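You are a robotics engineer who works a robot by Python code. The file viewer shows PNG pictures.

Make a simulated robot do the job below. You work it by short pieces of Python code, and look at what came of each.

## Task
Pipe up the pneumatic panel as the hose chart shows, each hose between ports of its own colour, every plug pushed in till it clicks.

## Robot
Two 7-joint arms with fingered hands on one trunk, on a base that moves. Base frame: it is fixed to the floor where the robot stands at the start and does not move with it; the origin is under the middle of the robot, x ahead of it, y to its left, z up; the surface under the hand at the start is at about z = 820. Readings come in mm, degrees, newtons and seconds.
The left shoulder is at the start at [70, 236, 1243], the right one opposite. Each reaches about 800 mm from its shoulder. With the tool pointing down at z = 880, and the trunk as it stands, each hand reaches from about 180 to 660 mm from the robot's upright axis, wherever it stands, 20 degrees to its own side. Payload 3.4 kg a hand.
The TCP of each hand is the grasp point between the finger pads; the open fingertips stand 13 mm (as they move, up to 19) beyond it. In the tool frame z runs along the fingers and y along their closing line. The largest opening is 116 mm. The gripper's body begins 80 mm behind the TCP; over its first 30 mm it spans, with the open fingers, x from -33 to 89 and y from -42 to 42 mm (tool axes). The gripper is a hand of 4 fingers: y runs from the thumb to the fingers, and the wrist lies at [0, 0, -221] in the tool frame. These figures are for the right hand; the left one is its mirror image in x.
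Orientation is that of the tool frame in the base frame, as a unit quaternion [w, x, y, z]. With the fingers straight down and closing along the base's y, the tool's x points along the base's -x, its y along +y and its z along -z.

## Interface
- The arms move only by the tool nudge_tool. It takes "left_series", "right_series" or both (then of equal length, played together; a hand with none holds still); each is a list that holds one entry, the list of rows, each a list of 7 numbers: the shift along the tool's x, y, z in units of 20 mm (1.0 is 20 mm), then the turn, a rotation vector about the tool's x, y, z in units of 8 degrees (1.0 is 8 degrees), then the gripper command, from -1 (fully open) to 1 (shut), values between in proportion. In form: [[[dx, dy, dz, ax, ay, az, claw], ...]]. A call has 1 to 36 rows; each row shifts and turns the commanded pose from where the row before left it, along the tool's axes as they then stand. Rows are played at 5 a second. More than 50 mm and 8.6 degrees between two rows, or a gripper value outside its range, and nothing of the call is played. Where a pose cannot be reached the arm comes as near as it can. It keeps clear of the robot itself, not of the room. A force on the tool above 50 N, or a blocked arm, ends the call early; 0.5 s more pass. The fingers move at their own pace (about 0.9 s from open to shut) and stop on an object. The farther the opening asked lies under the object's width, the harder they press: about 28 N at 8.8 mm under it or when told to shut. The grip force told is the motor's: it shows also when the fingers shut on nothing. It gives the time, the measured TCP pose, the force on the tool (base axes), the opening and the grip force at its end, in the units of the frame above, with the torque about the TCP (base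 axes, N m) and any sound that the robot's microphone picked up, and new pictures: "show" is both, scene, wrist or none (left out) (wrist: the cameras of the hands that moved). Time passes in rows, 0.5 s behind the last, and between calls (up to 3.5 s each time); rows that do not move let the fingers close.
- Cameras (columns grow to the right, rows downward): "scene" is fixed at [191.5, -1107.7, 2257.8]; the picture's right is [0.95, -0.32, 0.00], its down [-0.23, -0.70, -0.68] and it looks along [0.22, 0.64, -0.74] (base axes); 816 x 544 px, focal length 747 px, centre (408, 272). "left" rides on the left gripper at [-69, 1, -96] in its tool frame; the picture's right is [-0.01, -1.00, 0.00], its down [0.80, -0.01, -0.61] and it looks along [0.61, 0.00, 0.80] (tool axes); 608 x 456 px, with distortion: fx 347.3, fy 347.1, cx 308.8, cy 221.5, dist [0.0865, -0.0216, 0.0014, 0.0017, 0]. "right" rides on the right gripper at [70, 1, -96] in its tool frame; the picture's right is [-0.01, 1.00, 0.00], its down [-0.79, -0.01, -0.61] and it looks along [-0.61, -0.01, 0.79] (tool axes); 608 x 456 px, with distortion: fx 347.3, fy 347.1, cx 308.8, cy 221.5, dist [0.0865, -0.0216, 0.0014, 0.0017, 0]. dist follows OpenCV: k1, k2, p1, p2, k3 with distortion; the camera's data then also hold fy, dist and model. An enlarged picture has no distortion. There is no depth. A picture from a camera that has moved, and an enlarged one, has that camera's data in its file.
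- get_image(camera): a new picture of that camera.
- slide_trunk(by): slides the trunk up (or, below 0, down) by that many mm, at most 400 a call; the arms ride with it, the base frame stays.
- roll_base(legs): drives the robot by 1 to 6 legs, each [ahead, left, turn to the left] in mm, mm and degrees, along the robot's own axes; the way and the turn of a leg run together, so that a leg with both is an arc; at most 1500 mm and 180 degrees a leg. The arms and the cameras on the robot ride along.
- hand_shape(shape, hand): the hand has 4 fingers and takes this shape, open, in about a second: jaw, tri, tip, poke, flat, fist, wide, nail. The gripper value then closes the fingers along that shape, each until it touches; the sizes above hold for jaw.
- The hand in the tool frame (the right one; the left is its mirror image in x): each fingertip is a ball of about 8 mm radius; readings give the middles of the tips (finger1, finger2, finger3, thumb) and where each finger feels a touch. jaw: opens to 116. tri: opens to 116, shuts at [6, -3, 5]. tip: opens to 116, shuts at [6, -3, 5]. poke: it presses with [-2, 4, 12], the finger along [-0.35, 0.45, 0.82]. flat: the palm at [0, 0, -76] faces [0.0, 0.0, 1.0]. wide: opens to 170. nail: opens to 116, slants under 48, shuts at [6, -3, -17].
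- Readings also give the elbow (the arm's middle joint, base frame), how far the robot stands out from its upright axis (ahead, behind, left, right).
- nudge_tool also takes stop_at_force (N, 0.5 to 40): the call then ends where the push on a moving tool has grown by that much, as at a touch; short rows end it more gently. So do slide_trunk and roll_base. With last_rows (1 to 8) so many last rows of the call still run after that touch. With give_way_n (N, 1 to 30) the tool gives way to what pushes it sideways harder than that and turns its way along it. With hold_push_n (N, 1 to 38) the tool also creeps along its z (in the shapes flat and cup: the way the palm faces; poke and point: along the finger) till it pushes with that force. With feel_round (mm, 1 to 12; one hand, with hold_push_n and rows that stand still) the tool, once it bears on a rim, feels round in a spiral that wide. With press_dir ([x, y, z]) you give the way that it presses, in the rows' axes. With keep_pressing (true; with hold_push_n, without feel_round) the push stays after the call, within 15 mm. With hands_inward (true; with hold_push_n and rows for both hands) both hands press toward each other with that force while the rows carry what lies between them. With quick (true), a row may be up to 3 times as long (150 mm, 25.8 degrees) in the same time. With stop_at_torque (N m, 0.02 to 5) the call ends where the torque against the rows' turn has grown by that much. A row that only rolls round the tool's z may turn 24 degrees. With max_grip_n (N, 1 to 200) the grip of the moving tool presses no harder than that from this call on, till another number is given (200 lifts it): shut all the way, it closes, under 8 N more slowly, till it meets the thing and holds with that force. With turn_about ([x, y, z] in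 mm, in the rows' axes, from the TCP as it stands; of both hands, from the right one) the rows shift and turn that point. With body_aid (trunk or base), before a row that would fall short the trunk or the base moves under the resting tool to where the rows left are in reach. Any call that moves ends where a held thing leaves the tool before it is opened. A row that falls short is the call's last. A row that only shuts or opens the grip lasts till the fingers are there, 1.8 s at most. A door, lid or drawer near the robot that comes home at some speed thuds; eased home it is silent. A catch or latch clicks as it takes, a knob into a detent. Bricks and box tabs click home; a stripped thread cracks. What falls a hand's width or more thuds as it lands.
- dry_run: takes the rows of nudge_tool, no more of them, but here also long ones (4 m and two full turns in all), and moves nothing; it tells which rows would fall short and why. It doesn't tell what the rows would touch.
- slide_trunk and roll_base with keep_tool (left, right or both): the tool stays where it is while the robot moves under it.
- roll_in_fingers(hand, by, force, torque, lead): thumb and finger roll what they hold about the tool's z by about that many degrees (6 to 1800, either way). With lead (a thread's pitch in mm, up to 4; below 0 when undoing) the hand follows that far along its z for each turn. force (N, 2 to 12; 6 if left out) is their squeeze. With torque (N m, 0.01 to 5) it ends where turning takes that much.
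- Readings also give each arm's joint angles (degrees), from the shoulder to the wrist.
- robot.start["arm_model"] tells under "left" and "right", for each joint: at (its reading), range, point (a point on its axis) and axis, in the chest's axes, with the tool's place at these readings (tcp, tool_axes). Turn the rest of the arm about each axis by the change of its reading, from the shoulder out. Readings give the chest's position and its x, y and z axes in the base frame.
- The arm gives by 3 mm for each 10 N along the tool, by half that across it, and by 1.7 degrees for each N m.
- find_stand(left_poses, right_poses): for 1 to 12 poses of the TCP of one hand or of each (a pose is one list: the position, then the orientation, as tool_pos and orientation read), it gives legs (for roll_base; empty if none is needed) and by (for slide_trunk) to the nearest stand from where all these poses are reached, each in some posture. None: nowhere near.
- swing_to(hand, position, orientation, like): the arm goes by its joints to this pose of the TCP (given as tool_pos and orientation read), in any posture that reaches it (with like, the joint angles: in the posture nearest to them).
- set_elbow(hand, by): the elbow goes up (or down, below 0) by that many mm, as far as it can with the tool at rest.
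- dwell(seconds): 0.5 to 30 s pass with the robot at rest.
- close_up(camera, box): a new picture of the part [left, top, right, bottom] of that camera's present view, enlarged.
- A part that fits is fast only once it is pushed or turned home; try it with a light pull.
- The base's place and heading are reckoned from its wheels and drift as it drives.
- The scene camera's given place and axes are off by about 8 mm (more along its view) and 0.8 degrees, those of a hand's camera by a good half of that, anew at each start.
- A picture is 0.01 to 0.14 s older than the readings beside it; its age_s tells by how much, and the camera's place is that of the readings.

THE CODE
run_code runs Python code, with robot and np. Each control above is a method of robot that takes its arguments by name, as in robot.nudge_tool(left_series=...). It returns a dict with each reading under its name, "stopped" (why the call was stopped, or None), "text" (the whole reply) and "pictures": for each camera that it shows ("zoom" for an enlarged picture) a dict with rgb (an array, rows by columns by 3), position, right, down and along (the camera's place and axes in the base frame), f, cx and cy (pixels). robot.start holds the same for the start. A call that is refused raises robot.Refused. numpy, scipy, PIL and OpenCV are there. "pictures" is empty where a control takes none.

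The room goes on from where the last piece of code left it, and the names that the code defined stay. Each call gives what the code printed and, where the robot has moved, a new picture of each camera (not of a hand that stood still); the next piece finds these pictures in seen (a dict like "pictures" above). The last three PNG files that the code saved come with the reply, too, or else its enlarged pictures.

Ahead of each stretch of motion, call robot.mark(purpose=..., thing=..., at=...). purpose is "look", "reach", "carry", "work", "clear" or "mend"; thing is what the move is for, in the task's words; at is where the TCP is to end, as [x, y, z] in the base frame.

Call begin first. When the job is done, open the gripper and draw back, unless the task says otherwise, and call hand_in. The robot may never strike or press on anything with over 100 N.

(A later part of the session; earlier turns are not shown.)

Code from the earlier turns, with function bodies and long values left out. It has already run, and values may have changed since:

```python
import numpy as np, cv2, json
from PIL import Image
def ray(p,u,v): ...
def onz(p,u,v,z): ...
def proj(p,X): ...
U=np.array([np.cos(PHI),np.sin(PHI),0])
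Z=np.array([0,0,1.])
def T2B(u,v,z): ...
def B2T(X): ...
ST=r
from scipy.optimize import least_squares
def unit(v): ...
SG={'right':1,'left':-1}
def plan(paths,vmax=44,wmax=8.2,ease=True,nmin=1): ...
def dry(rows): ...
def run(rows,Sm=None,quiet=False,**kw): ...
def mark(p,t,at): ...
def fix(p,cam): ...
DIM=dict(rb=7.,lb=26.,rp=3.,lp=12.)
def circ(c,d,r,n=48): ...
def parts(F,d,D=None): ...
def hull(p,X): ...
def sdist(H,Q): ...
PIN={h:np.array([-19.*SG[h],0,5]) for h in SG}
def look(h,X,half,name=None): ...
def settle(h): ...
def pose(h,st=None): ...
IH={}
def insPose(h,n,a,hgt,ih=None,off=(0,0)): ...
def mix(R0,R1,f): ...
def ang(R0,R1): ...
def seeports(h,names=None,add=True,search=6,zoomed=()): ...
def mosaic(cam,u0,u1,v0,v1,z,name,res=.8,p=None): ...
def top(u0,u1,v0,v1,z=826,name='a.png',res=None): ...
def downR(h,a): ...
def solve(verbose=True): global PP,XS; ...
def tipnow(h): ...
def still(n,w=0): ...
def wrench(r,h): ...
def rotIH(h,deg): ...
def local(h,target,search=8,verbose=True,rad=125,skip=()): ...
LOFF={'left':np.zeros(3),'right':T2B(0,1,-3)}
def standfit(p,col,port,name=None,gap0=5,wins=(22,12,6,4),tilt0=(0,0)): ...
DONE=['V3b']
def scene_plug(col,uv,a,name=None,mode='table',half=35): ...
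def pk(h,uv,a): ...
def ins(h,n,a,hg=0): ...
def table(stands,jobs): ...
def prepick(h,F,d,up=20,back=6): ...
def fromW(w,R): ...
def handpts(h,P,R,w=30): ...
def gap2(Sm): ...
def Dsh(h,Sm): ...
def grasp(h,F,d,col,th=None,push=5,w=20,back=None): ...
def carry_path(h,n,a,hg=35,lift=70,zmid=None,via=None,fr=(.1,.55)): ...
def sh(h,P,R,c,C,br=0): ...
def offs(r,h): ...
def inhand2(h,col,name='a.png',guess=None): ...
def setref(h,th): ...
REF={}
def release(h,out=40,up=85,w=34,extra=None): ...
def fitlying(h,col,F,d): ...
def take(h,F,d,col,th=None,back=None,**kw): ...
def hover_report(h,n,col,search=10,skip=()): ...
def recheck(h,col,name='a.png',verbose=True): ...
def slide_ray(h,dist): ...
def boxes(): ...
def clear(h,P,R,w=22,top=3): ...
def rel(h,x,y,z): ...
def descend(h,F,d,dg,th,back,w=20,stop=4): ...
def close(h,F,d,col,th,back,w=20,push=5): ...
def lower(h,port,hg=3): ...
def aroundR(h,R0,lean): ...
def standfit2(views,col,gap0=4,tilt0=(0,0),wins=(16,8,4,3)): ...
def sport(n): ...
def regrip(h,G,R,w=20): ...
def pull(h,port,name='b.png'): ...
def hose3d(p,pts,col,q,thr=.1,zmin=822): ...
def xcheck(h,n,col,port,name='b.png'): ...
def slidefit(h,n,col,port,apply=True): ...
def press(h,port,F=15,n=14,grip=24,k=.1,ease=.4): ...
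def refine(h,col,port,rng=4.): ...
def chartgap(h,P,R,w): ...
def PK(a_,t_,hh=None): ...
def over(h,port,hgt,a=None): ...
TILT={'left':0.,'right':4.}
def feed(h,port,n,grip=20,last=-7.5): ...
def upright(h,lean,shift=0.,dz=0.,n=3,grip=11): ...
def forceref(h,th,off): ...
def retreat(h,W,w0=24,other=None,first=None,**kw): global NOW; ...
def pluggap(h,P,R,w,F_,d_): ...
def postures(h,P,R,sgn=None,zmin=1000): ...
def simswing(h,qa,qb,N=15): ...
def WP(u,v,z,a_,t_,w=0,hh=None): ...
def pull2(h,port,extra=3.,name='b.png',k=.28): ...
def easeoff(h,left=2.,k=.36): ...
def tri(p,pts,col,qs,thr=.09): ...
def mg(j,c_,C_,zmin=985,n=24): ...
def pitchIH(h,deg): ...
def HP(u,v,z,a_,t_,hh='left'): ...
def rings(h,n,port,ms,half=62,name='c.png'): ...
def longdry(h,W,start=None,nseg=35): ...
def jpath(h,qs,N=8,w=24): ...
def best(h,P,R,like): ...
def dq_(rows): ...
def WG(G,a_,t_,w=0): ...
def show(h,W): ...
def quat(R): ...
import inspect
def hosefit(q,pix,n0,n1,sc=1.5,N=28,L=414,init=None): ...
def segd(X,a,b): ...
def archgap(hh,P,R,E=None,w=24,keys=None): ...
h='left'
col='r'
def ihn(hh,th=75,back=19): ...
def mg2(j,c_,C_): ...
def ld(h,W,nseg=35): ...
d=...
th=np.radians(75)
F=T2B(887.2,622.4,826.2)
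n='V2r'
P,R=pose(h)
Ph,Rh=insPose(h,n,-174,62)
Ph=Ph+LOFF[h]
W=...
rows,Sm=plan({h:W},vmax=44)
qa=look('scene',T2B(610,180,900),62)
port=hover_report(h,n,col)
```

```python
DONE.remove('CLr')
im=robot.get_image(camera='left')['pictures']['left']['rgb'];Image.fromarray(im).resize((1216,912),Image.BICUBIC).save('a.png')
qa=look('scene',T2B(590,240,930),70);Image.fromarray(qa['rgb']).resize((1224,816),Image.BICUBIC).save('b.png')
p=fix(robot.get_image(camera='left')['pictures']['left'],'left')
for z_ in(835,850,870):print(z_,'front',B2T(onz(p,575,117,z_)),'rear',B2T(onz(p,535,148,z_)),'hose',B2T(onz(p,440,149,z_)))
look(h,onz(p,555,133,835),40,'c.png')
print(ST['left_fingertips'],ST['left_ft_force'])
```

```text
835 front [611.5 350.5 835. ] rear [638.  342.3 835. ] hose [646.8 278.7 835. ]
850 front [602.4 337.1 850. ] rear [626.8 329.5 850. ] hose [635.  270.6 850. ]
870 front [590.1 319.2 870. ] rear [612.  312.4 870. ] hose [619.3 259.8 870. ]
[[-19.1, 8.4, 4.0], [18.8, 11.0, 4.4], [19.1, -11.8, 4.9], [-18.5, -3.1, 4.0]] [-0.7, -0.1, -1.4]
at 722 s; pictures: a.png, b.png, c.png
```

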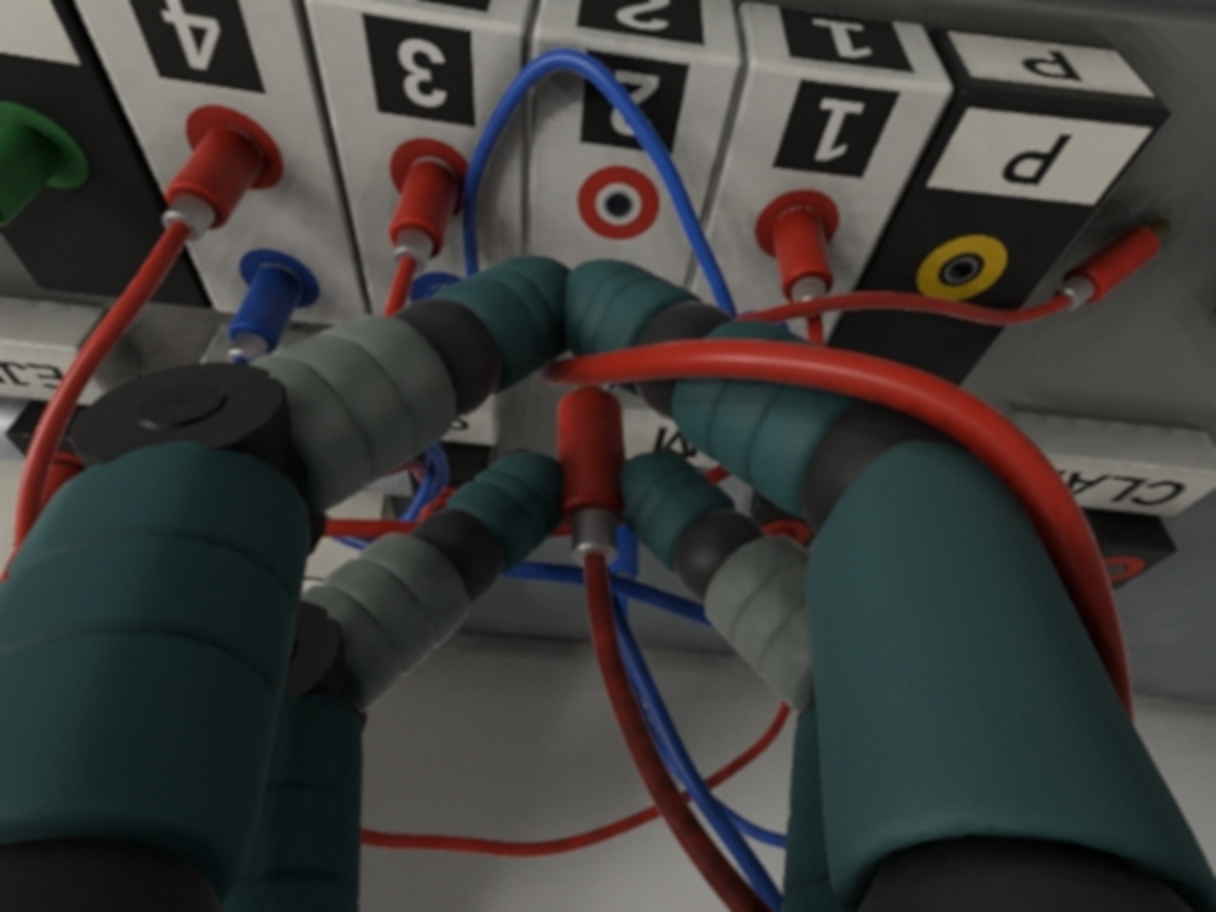

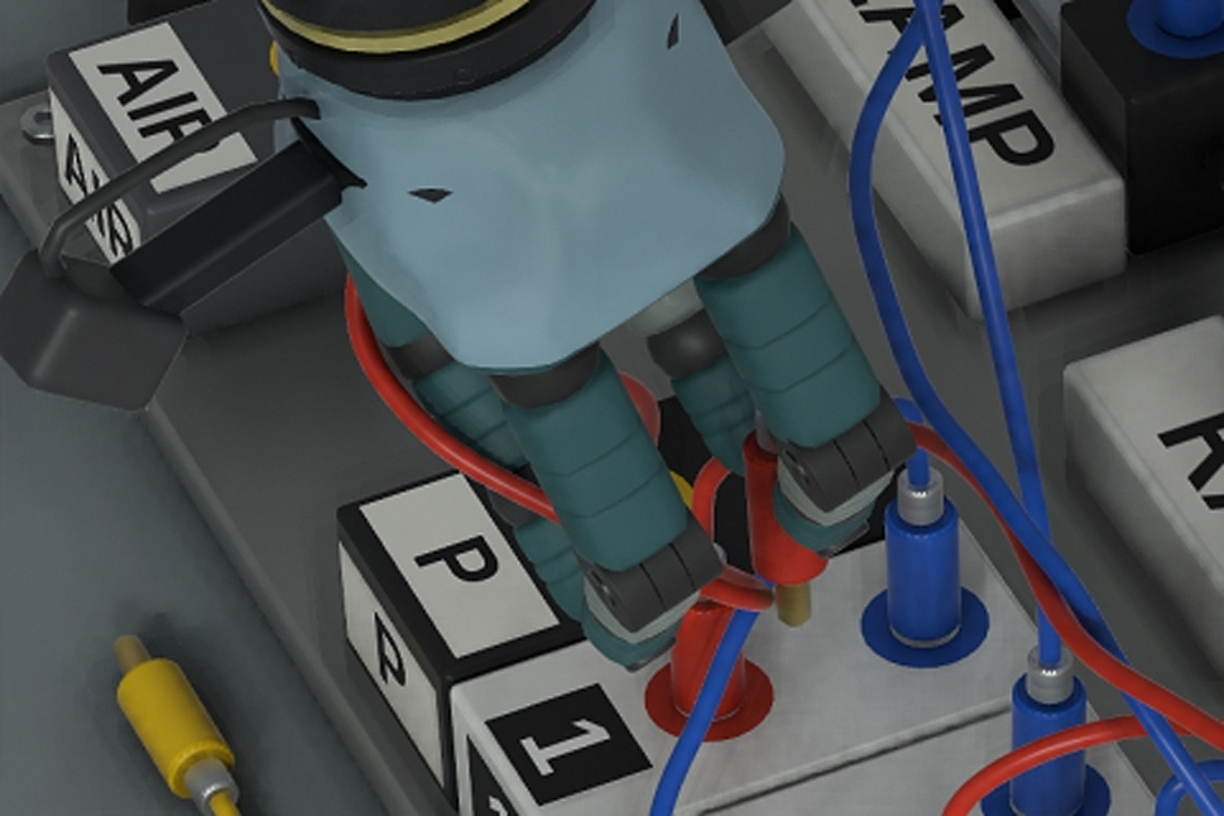

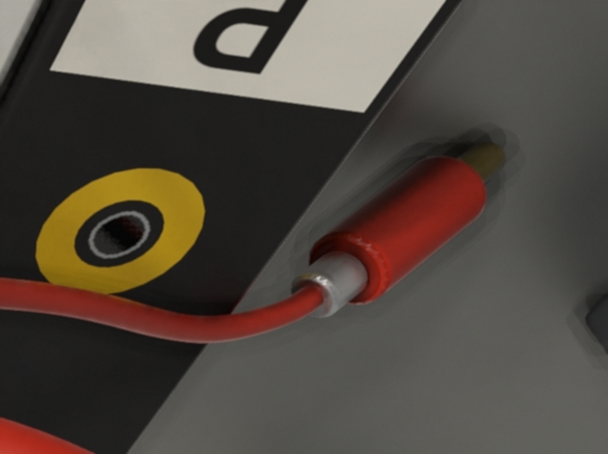

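```python
P,R=pose(h);Ft,dt=REF[h]
qh=look(h,P+R@(Ft-10*dt),30);Image.fromarray(qh['rgb']).resize((1216,912),Image.BICUBIC).save('a.png')
off=sport(n)-port;print(B2T(off),B2T(port))
qs=look('scene',P+R@Ft+off,26);Image.fromarray(qs['rgb']).resize((1224,816),Image.BICUBIC).save('b.png')
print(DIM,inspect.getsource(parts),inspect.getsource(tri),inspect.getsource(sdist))
```

```text
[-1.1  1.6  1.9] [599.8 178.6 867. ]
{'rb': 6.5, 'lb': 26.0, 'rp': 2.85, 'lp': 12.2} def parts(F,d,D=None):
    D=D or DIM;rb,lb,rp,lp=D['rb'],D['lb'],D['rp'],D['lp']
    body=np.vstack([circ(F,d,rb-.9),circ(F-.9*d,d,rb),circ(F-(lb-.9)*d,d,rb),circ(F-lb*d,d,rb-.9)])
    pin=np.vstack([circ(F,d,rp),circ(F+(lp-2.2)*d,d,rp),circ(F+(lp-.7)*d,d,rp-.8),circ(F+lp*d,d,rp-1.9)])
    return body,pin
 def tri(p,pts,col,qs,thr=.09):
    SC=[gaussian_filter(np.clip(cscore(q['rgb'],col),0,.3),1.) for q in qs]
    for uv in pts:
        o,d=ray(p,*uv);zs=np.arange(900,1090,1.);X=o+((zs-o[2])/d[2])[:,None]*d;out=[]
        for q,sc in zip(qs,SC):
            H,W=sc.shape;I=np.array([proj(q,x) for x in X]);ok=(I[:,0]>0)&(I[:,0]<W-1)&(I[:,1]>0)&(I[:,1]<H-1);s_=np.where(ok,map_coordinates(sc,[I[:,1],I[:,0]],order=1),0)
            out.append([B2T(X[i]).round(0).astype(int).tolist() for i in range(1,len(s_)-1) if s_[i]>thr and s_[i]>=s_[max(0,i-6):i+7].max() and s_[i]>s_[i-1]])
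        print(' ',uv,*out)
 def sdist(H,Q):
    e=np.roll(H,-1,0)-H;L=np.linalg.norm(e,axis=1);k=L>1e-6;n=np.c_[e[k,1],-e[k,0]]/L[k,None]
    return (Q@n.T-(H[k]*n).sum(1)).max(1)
at 722 s; pictures: a.png, b.png
```

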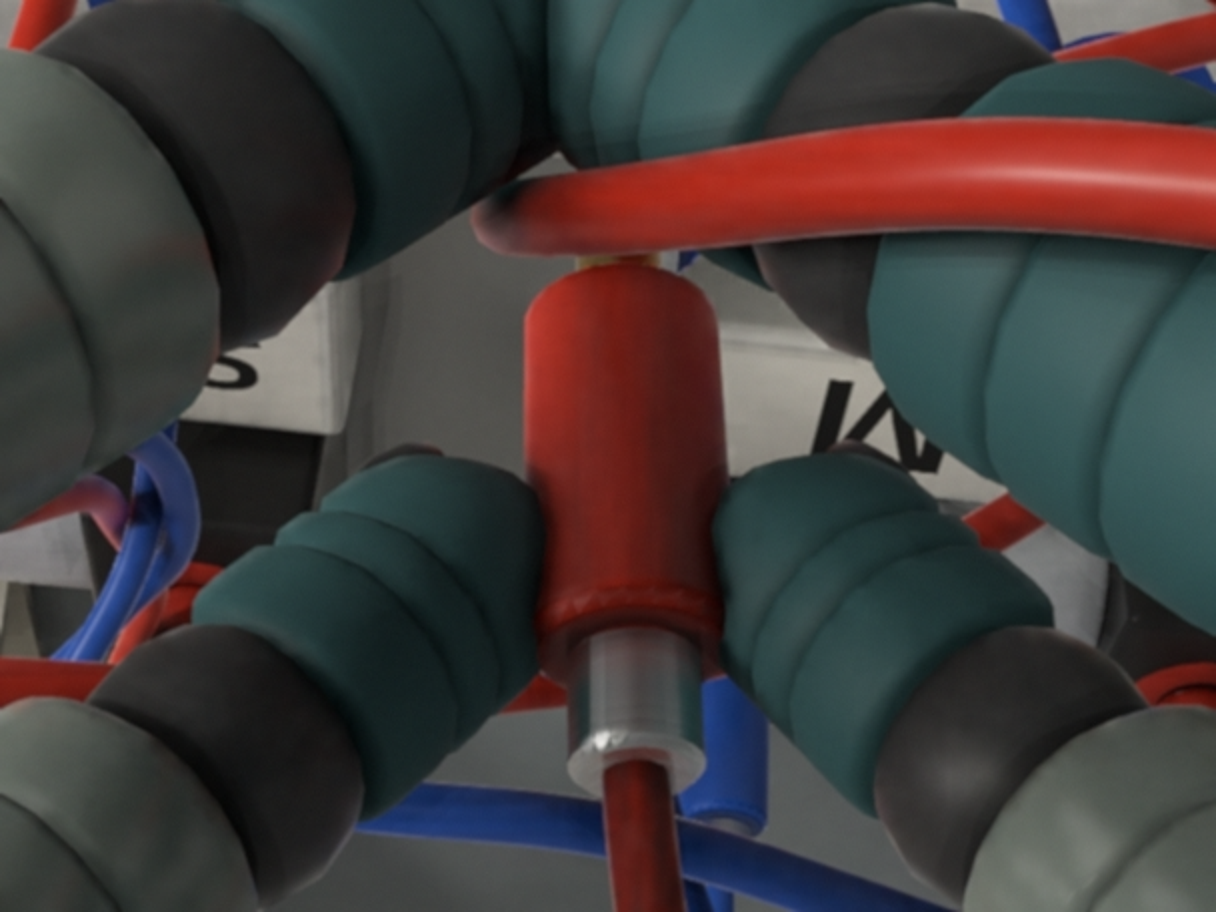

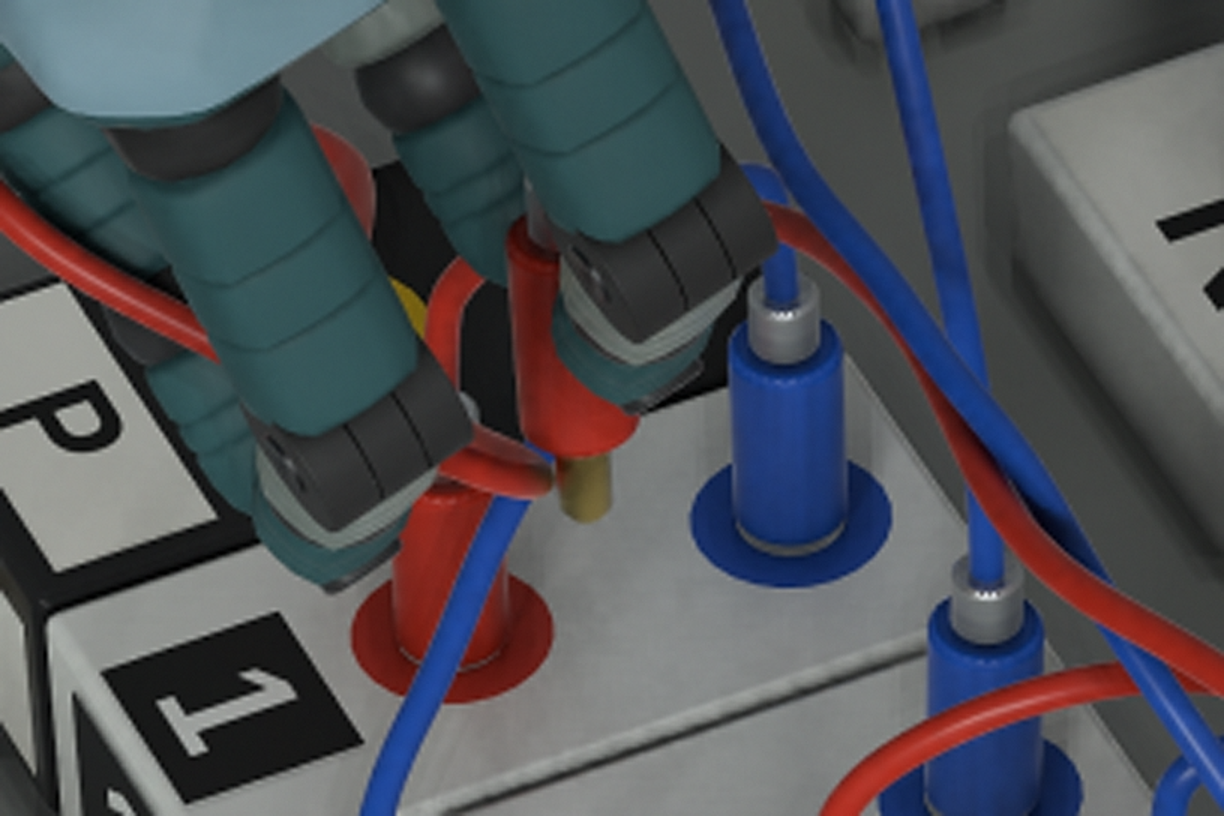

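```python
def twofit(h,qh,qs,off,hb,hfer,sb,sp,sh=2.,ss=1.5,name='a.png'):
    P,R=pose(h);Ft,dt=REF[h]
    def get(x):return P+R@(Ft+x[:3]),R@unit(dt+np.array([x[3],x[4],0])/30)
    def f(x):
        F_,d_=get(x);B,Pn=parts(F_,d_);o2=off+x[5]*qs['right']+x[6]*qs['down'];r=[]
        r.append(sdist(hull(qh,B),(np.array(hb)+.5)/sh-.5)/1.)
        r.append((np.array(proj(qh,F_-33.5*d_))-((np.array(hfer)+.5)/sh-.5))/1.5)
        r.append(sdist(hull(qs,B+o2),(np.array(sb)+.5)/ss-.5)/1.5);r.append(sdist(hull(qs,Pn+o2),(np.array(sp)+.5)/ss-.5)/1.5)
        r.append(x[5:]/1.0);return np.concatenate(r)
    x=least_squares(f,np.zeros(7),diff_step=None,x_scale=1.,jac=lambda x:np.array([(f(x+.02*e)-f(x-.02*e))/.04 for e in np.eye(7)]).T).x
    F_,d_=get(x);print(' x',x,'res',np.abs(f(x)).max());ih=(R.T@(F_-P),R.T@d_)
    print(' in hand',ih[0],'theta %.1f yaw %.1f behind %.1f'%(np.degrees(np.arctan2(ih[1][2],ih[1][0]*SG[h])),np.degrees(np.arcsin(ih[1][1])),(ih[0]-PIN[h])@ih[1]),'off',(ih[0]-PIN[h])-((ih[0]-PIN[h])@ih[1])*ih[1])
    ims=[]
    for q,o_ in((qh,0),(qs,off+x[5]*qs['right']+x[6]*qs['down'])):
        im=cv2.resize(q['rgb'],None,fx=1.25,fy=1.25,interpolation=cv2.INTER_CUBIC);B,Pn=parts(F_+o_,d_)
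        for H in(hull(q,B),hull(q,Pn),hull(q,circ(F_+o_-33.5*d_,d_,4.1))):cv2.polylines(im,[np.round((H+.5)*1.25*16-8).astype(np.int32)],True,(255,0,255),1,cv2.LINE_AA,4)
        ims.append(im)
    Image.fromarray(ims[0]).save('a.png');Image.fromarray(ims[1]).save('b.png');return ih
ih=twofit(h,qh,qs,off,[(525,330),(525,400),(526,460),(719,330),(724,400),(728,460),(620,263),(560,279),(685,280)],(637,766),[(508,260),(514,340),(520,420),(545,453),(585,457),(620,445),(636,425)],[(557,475),(560,500),(611,470),(612,498),(588,522)])
def inter(qa,pa,qb,pb,ob=0):
    o1,d1=ray(qa,*pa);o2,d2=ray(qb,*pb);o2=o2-ob;t=np.linalg.lstsq(np.c_[d1,-d2],o2-o1,rcond=None)[0];A=o1+t[0]*d1;B=o2+t[1]*d2;return (A+B)/2,np.linalg.norm(A-B)
X,e=inter(qh,(505/2,220/2),qs,(535/1.5,480/1.5),off);P,R=pose(h);print('loop',B2T(X),e,R.T@(X-P),'plug front',B2T(P+R@ih[0]))
```

```text
x [-3.1 -0.4 -1.6 -0.5  2.4 -1.  -0.6] res 1.2600931815744996
 in hand [11.2  0.7 22.3] theta 73.9 yaw 2.9 behind 18.8 off [-2.6 -0.3 -0.7]
loop [584.7 166.9 947.2] 1.398686849348082 [ 1.2  7.4 17. ] plug front [595.1 174.6 944.4]
at 722 s; pictures: a.png, b.png
```

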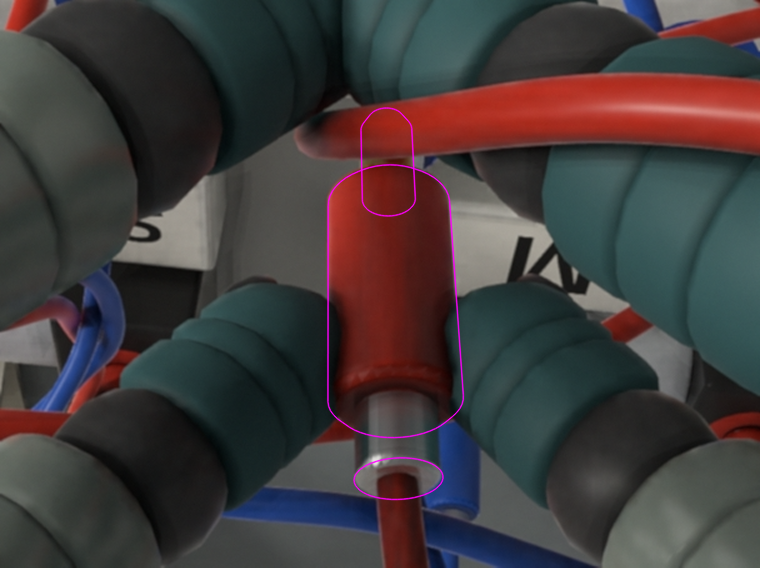

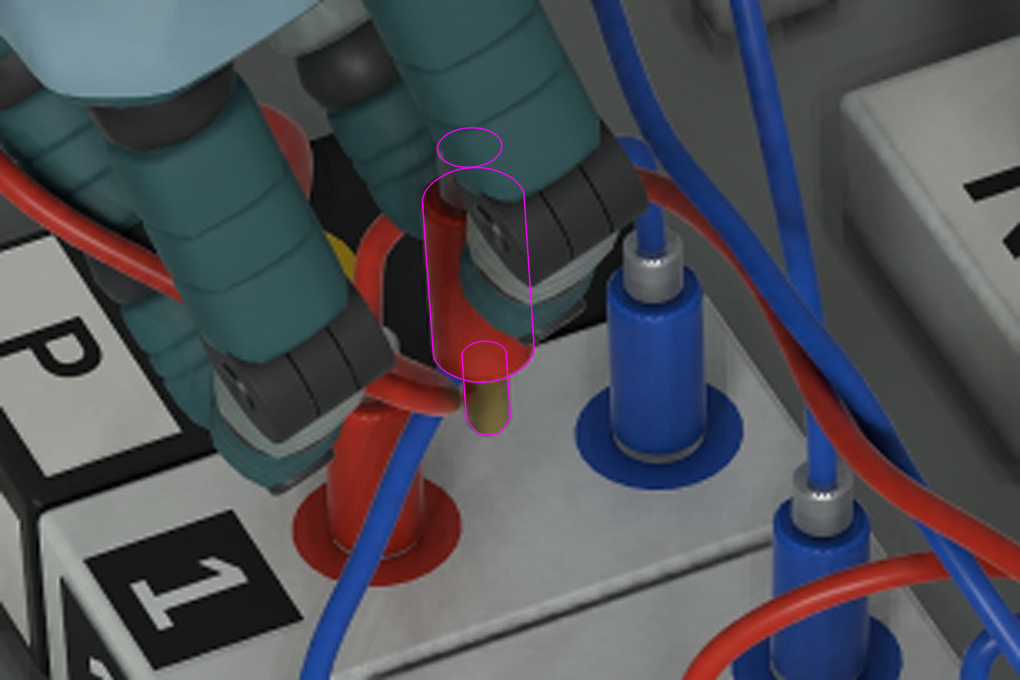

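```python
IH[h]=REF[h]=ih;TILT[h]=4
P1,R1=over(h,port,36);P2,R2=over(h,port,8)
rows,Sm=plan({h:[(P1,R1,0),(P2,R2,0)]},vmax=22);print([clear(h,p_,r_,12,1)[0][:2] for p_,r_ in zip(*Sm[h][:2])])
if dry(rows):
    mark('carry','red hose plug to valve 2 red',P2)
    r=run(rows,Sm)
    p2=local(h,n,search=6,skip=());print(B2T(p2-port) if p2 is not None else None)
    xcheck(h,n,col,port if p2 is None else p2);print('port - tip',B2T(port-tipnow(h)[0]))
    im=robot.get_image(camera='left')['pictures']['left']['rgb'];Image.fromarray(im).resize((1216,912),Image.BICUBIC).save('c.png')
```

```text
[(52, 'plugV3r'), (37, 'plugV3r'), (24, 'plugV3r'), (11, 'plugV3r')]
3 rows; every row is in reach
t 722.7 stopped: None
  left T [581.4 178.3 907. ] F [-1.0, 0.2, -0.4] M [-0.03, -0.03, 0.0] w 0.1 g 12.0 q [56.0, -0.6, -97.2, 95.6, 44.7, -93.5, 16.1]
  * left_touch : [None, [19.3, 6.5, 3.6], [19.4, -7.2, 4.9], None]
  * left joints allow a turn about the tool's z of : [200.0, -170.0]
  err left [-3.7 -0.6  0.4] 0.1
  local shift [-1.9 -3.5 -1.7] rot [0.1 0.  0.1] [('P', 60, 0.1, 11.58), ('V4r', 40, 0.7, 11.33)]
[-2.2 -0.6  0.2]
port - tip [ 3.7  0.5 -8.4]
at 723 s; pictures: scene, left, b.png, a.png, c.png
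```

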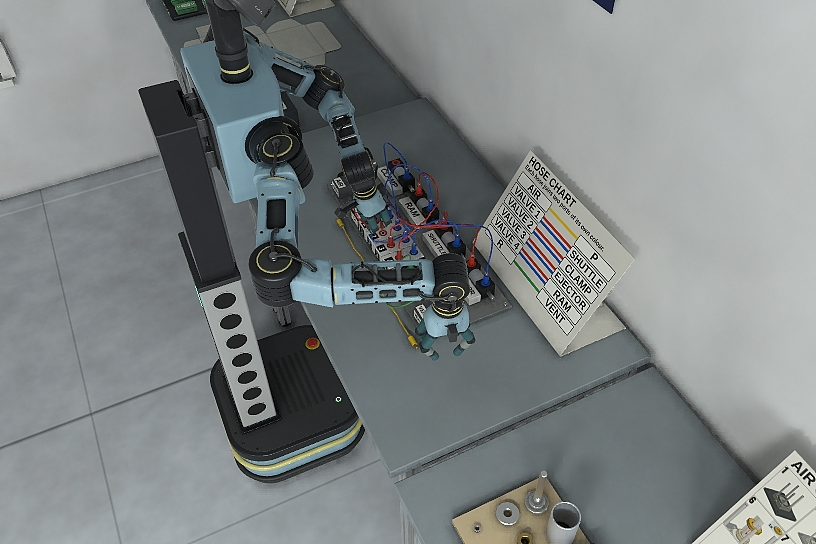

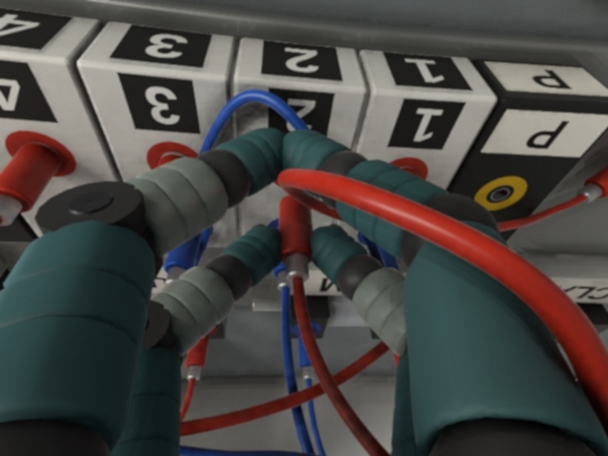

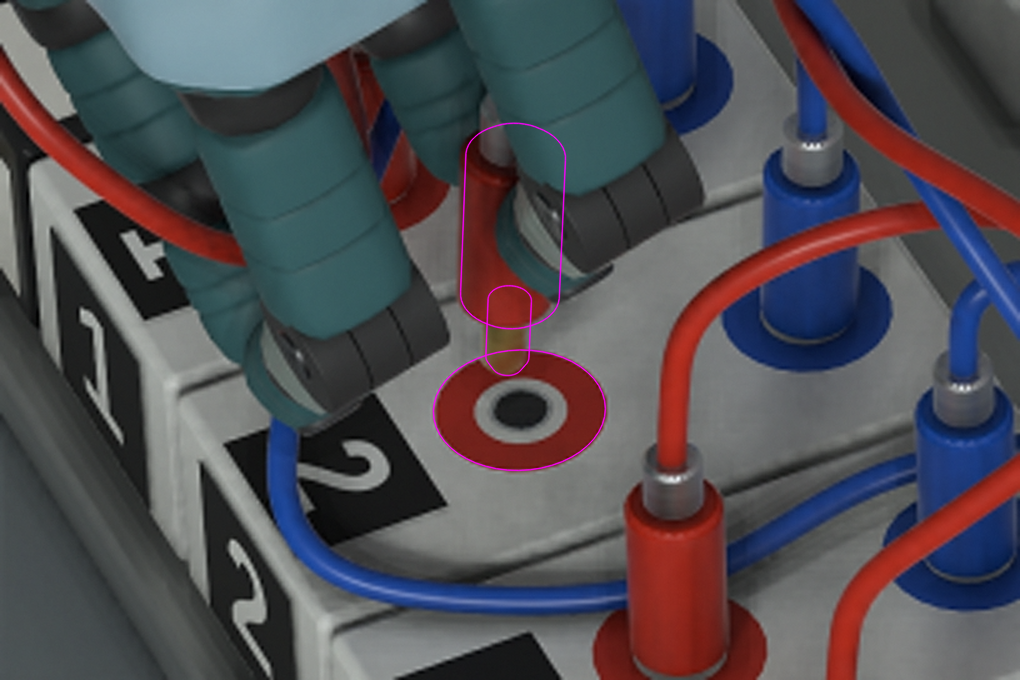

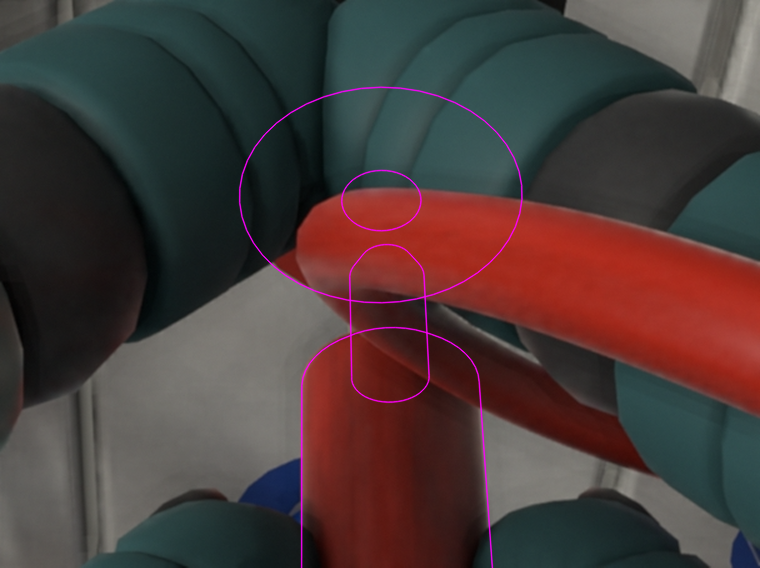

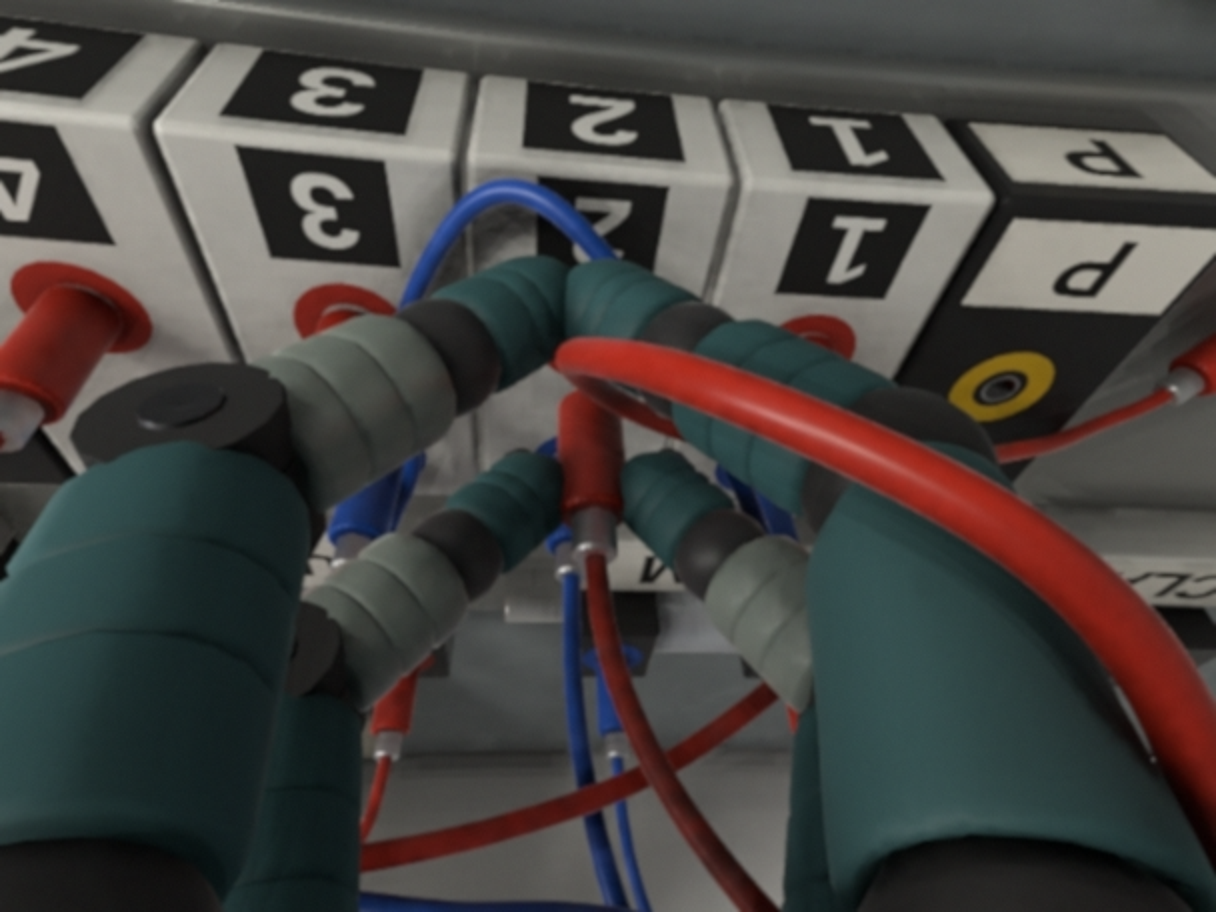

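```python
port=p2+.3*U
r,e=feed(h,port,n,grip=13,last=-6.5)
look('scene',PP[n]+10*Z,26,'b.png');
```

```text
t 724.5 stopped: None
  left T [583.8 178.6 895. ] F [0.9, 0.4, 3.8] M [0.04, -0.06, 0.01] w 0.1 g 12.6 q [55.6, -0.9, -98.9, 93.3, 44.2, -90.9, 15.9]
  * left_touch : [None, [19.3, 5.7, 3.7], [19.0, -6.2, 4.1], None]
  * left joints allow a turn about the tool's z of : [200.0, -180.0]
  touch offset -0.1 -> axis offset -0.3 (toward camera +), z 3.9, sep 10.7
  tip - port [ 1.1  0.8 -5.4]
at 724 s; pictures: scene, left, a.png, b.png
```

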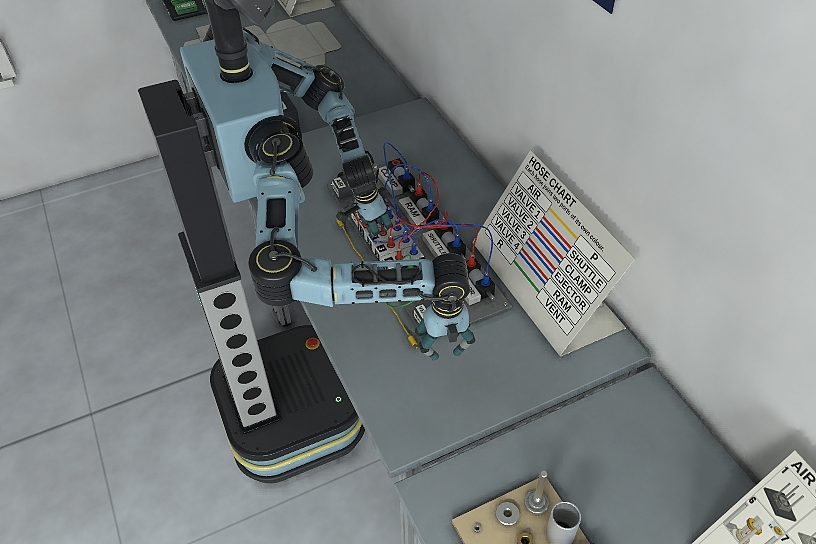

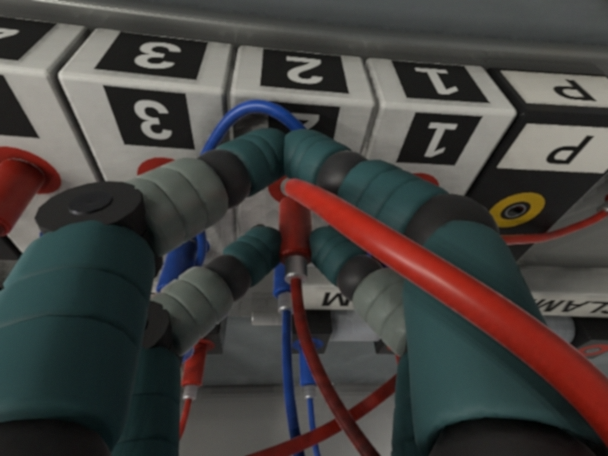

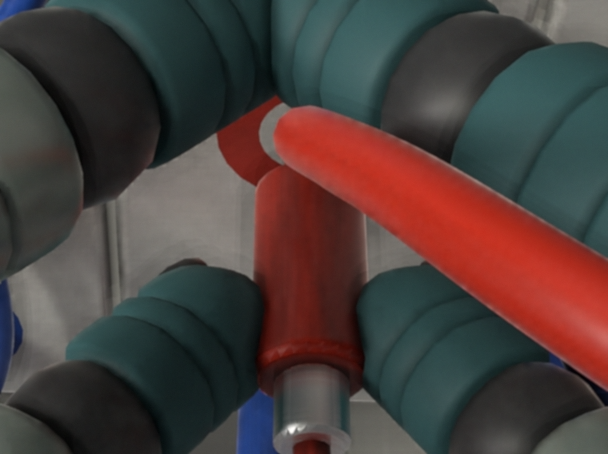

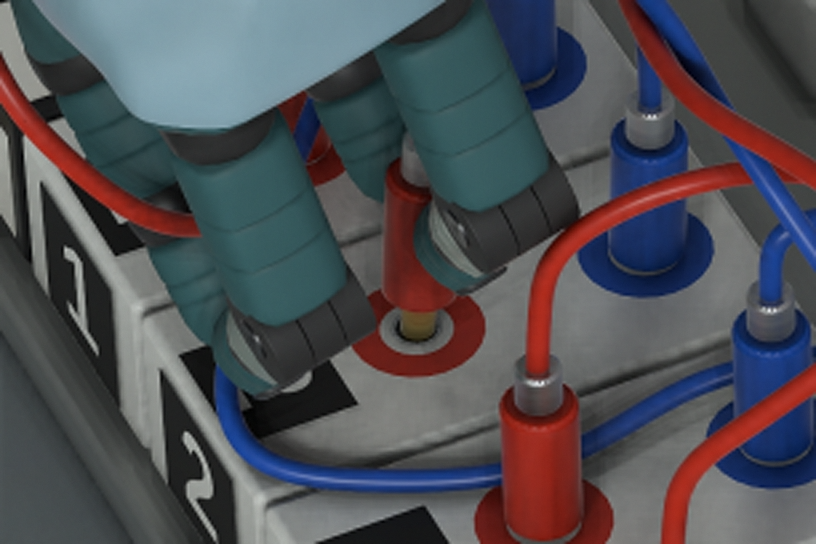

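```python
r=upright(h,7,shift=1.5,dz=-1.6);TILT[h]=0
P,R=pose(h);G=P+R@PIN[h];print(B2T(G-port),clear(h,P,R,12,3))
look('scene',PP[n]+10*Z,26,'b.png');look(h,port+15*Z,26,'a.png');
```

```text
t 725.7 stopped: None
  left T [584.1 177.6 894.9] F [0.4, -0.4, 2.8] M [0.03, -0.12, -0.03] w 0.1 g 10.9 q [55.2, 0.1, -96.2, 91.8, 48.8, -90.0, 12.0]
  * left_touch : [None, [18.7, 6.5, 4.4], [18.9, -6.1, 3.9], None]
  * left joints allow a turn about the tool's z of : [190.0, -180.0]
  touch offset 0.2 -> axis offset 0.5 (toward camera +), z 4.2, sep 10.7
lean 7.40992399759573
[ 4.4 -0.2 23.7] [(0, 'plugV3r', 4), (9, 'plugV1r', 14), (9, 'valves', 18)]
at 726 s; pictures: scene, left, b.png, a.png
```

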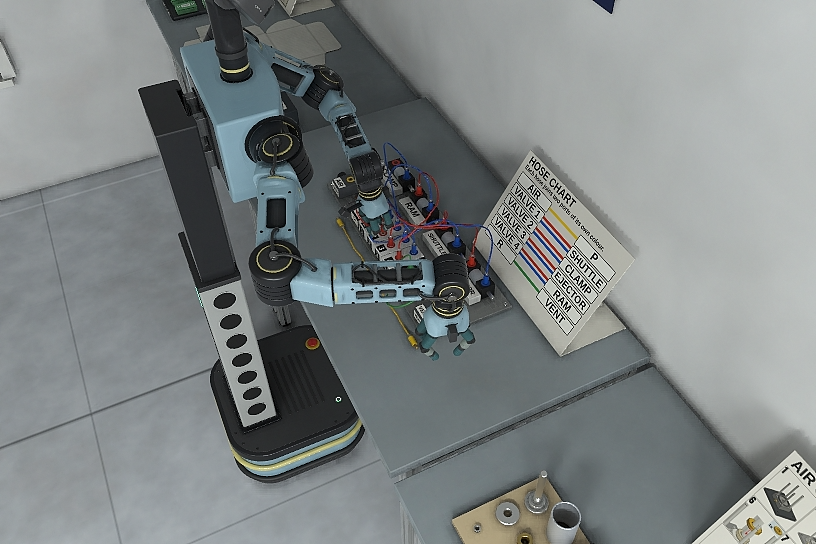

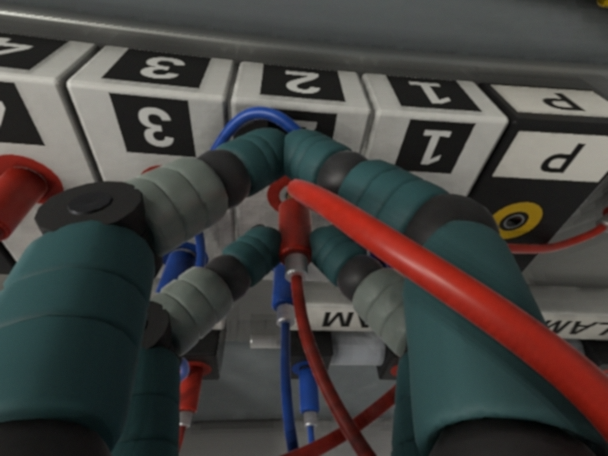

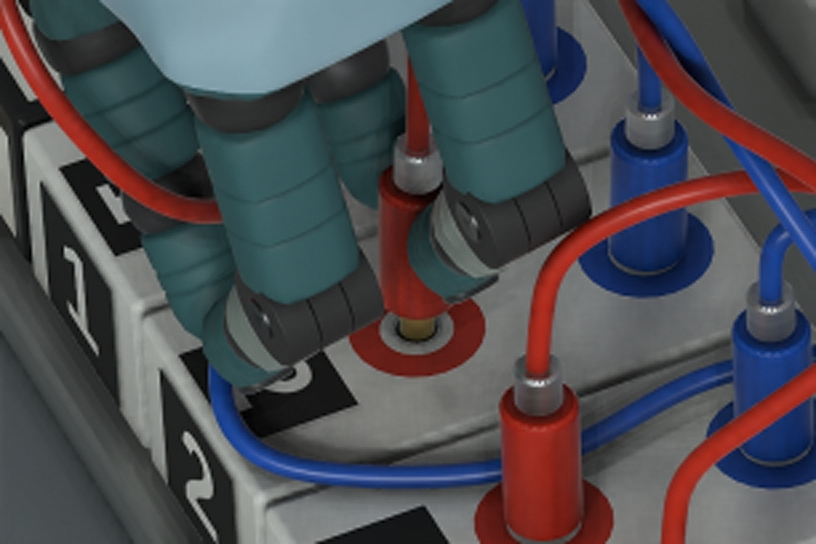

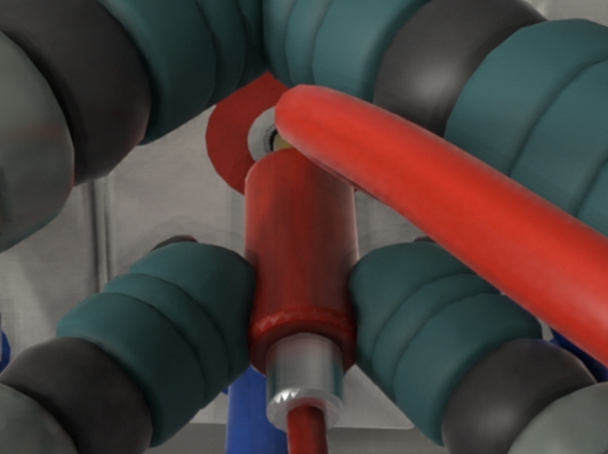

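```python
P,R=pose(h);tip0=port-5.6*Z;IH[h]=(R.T@(tip0+DIM['lp']*Z-P),R.T@(-Z))
r=press(h,port,F=20,grip=28,k=0,n=12);print(r.get('heard'))
look('scene',PP[n]+10*Z,26,'b.png');
```

```text
t 728.4 stopped: None
  left T [583.  177.3 886. ] F [-1.1, 2.3, 19.9] M [0.05, -0.37, 0.06] w 0.5 g 27.6 q [54.4, -0.3, -96.9, 90.2, 47.7, -88.6, 11.8]
  * left_mean force : [0.11, 1.2, 12.87]
  * left_touch : [None, [19.3, 6.2, 4.6], [18.9, -6.9, 3.6], None]
  * right_mean force : [0.1, -0.09, 0.0]
  * left joints allow a turn about the tool's z of : [190.0, -170.0]
  * heard : snap
  touch offset -0.1 -> axis offset -0.3 (toward camera +), z 4.1, sep 10.2
  tip - port [  0.5  -0.5 -15.2]
snap
at 728 s; pictures: scene, left, a.png, b.png
```

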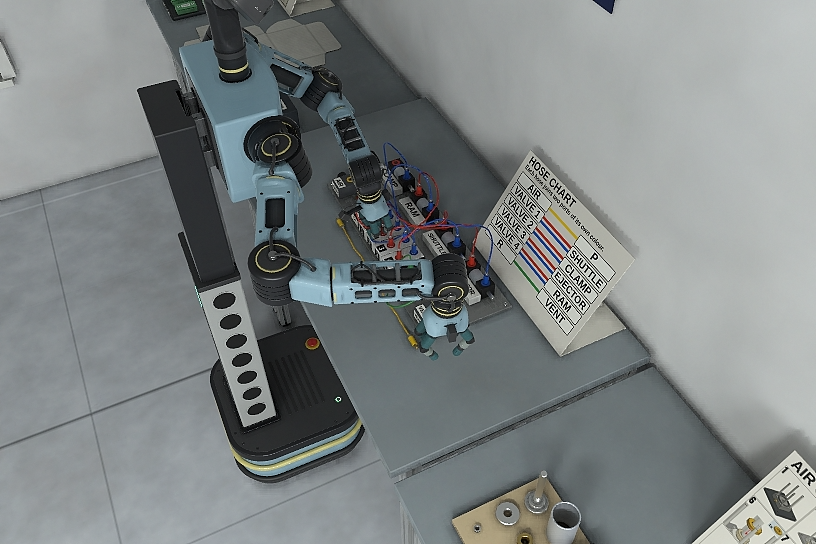

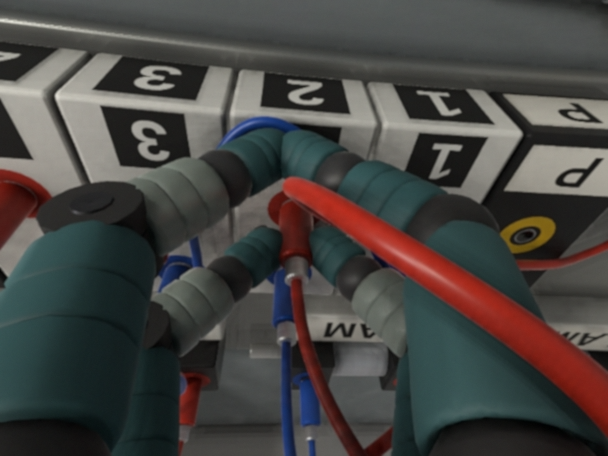

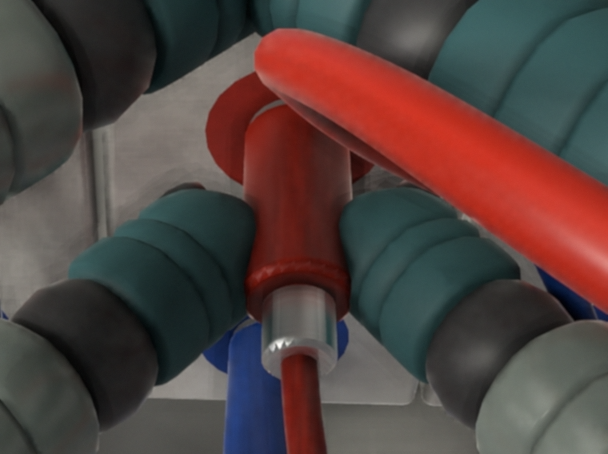

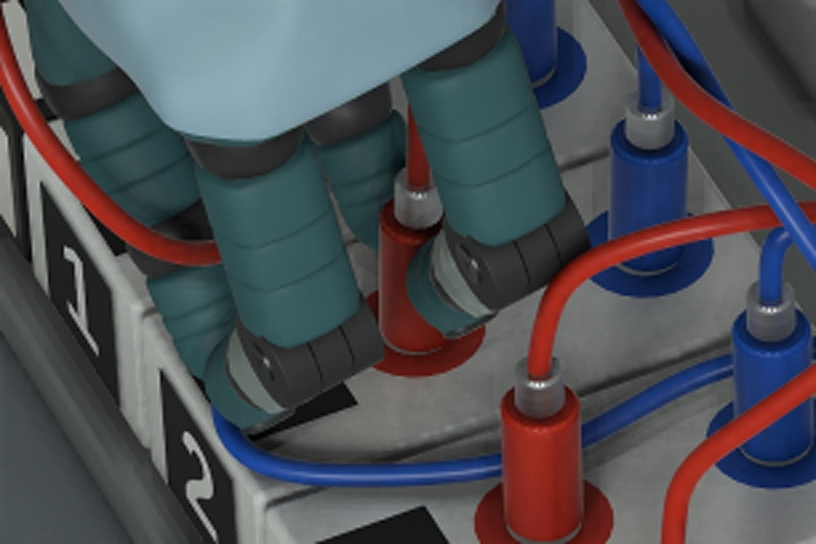

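```python
easeoff(h,left=1);r=pull(h,port,'a.png')
look('scene',PP[n]+10*Z,26,'b.png')
qa=look('scene',T2B(590,260,900),95);Image.fromarray(qa['rgb']).resize((1224,816),Image.BICUBIC).save('c.png')
```

```text
eased [1.4, -0.6, 3.7]
  pull: [-0.57, -0.16, -2.96] [1.4, 0.5, -3.3] None tip - port [ -0.    0.9 -12.1]
at 731 s; pictures: scene, a.png, b.png, c.png
```

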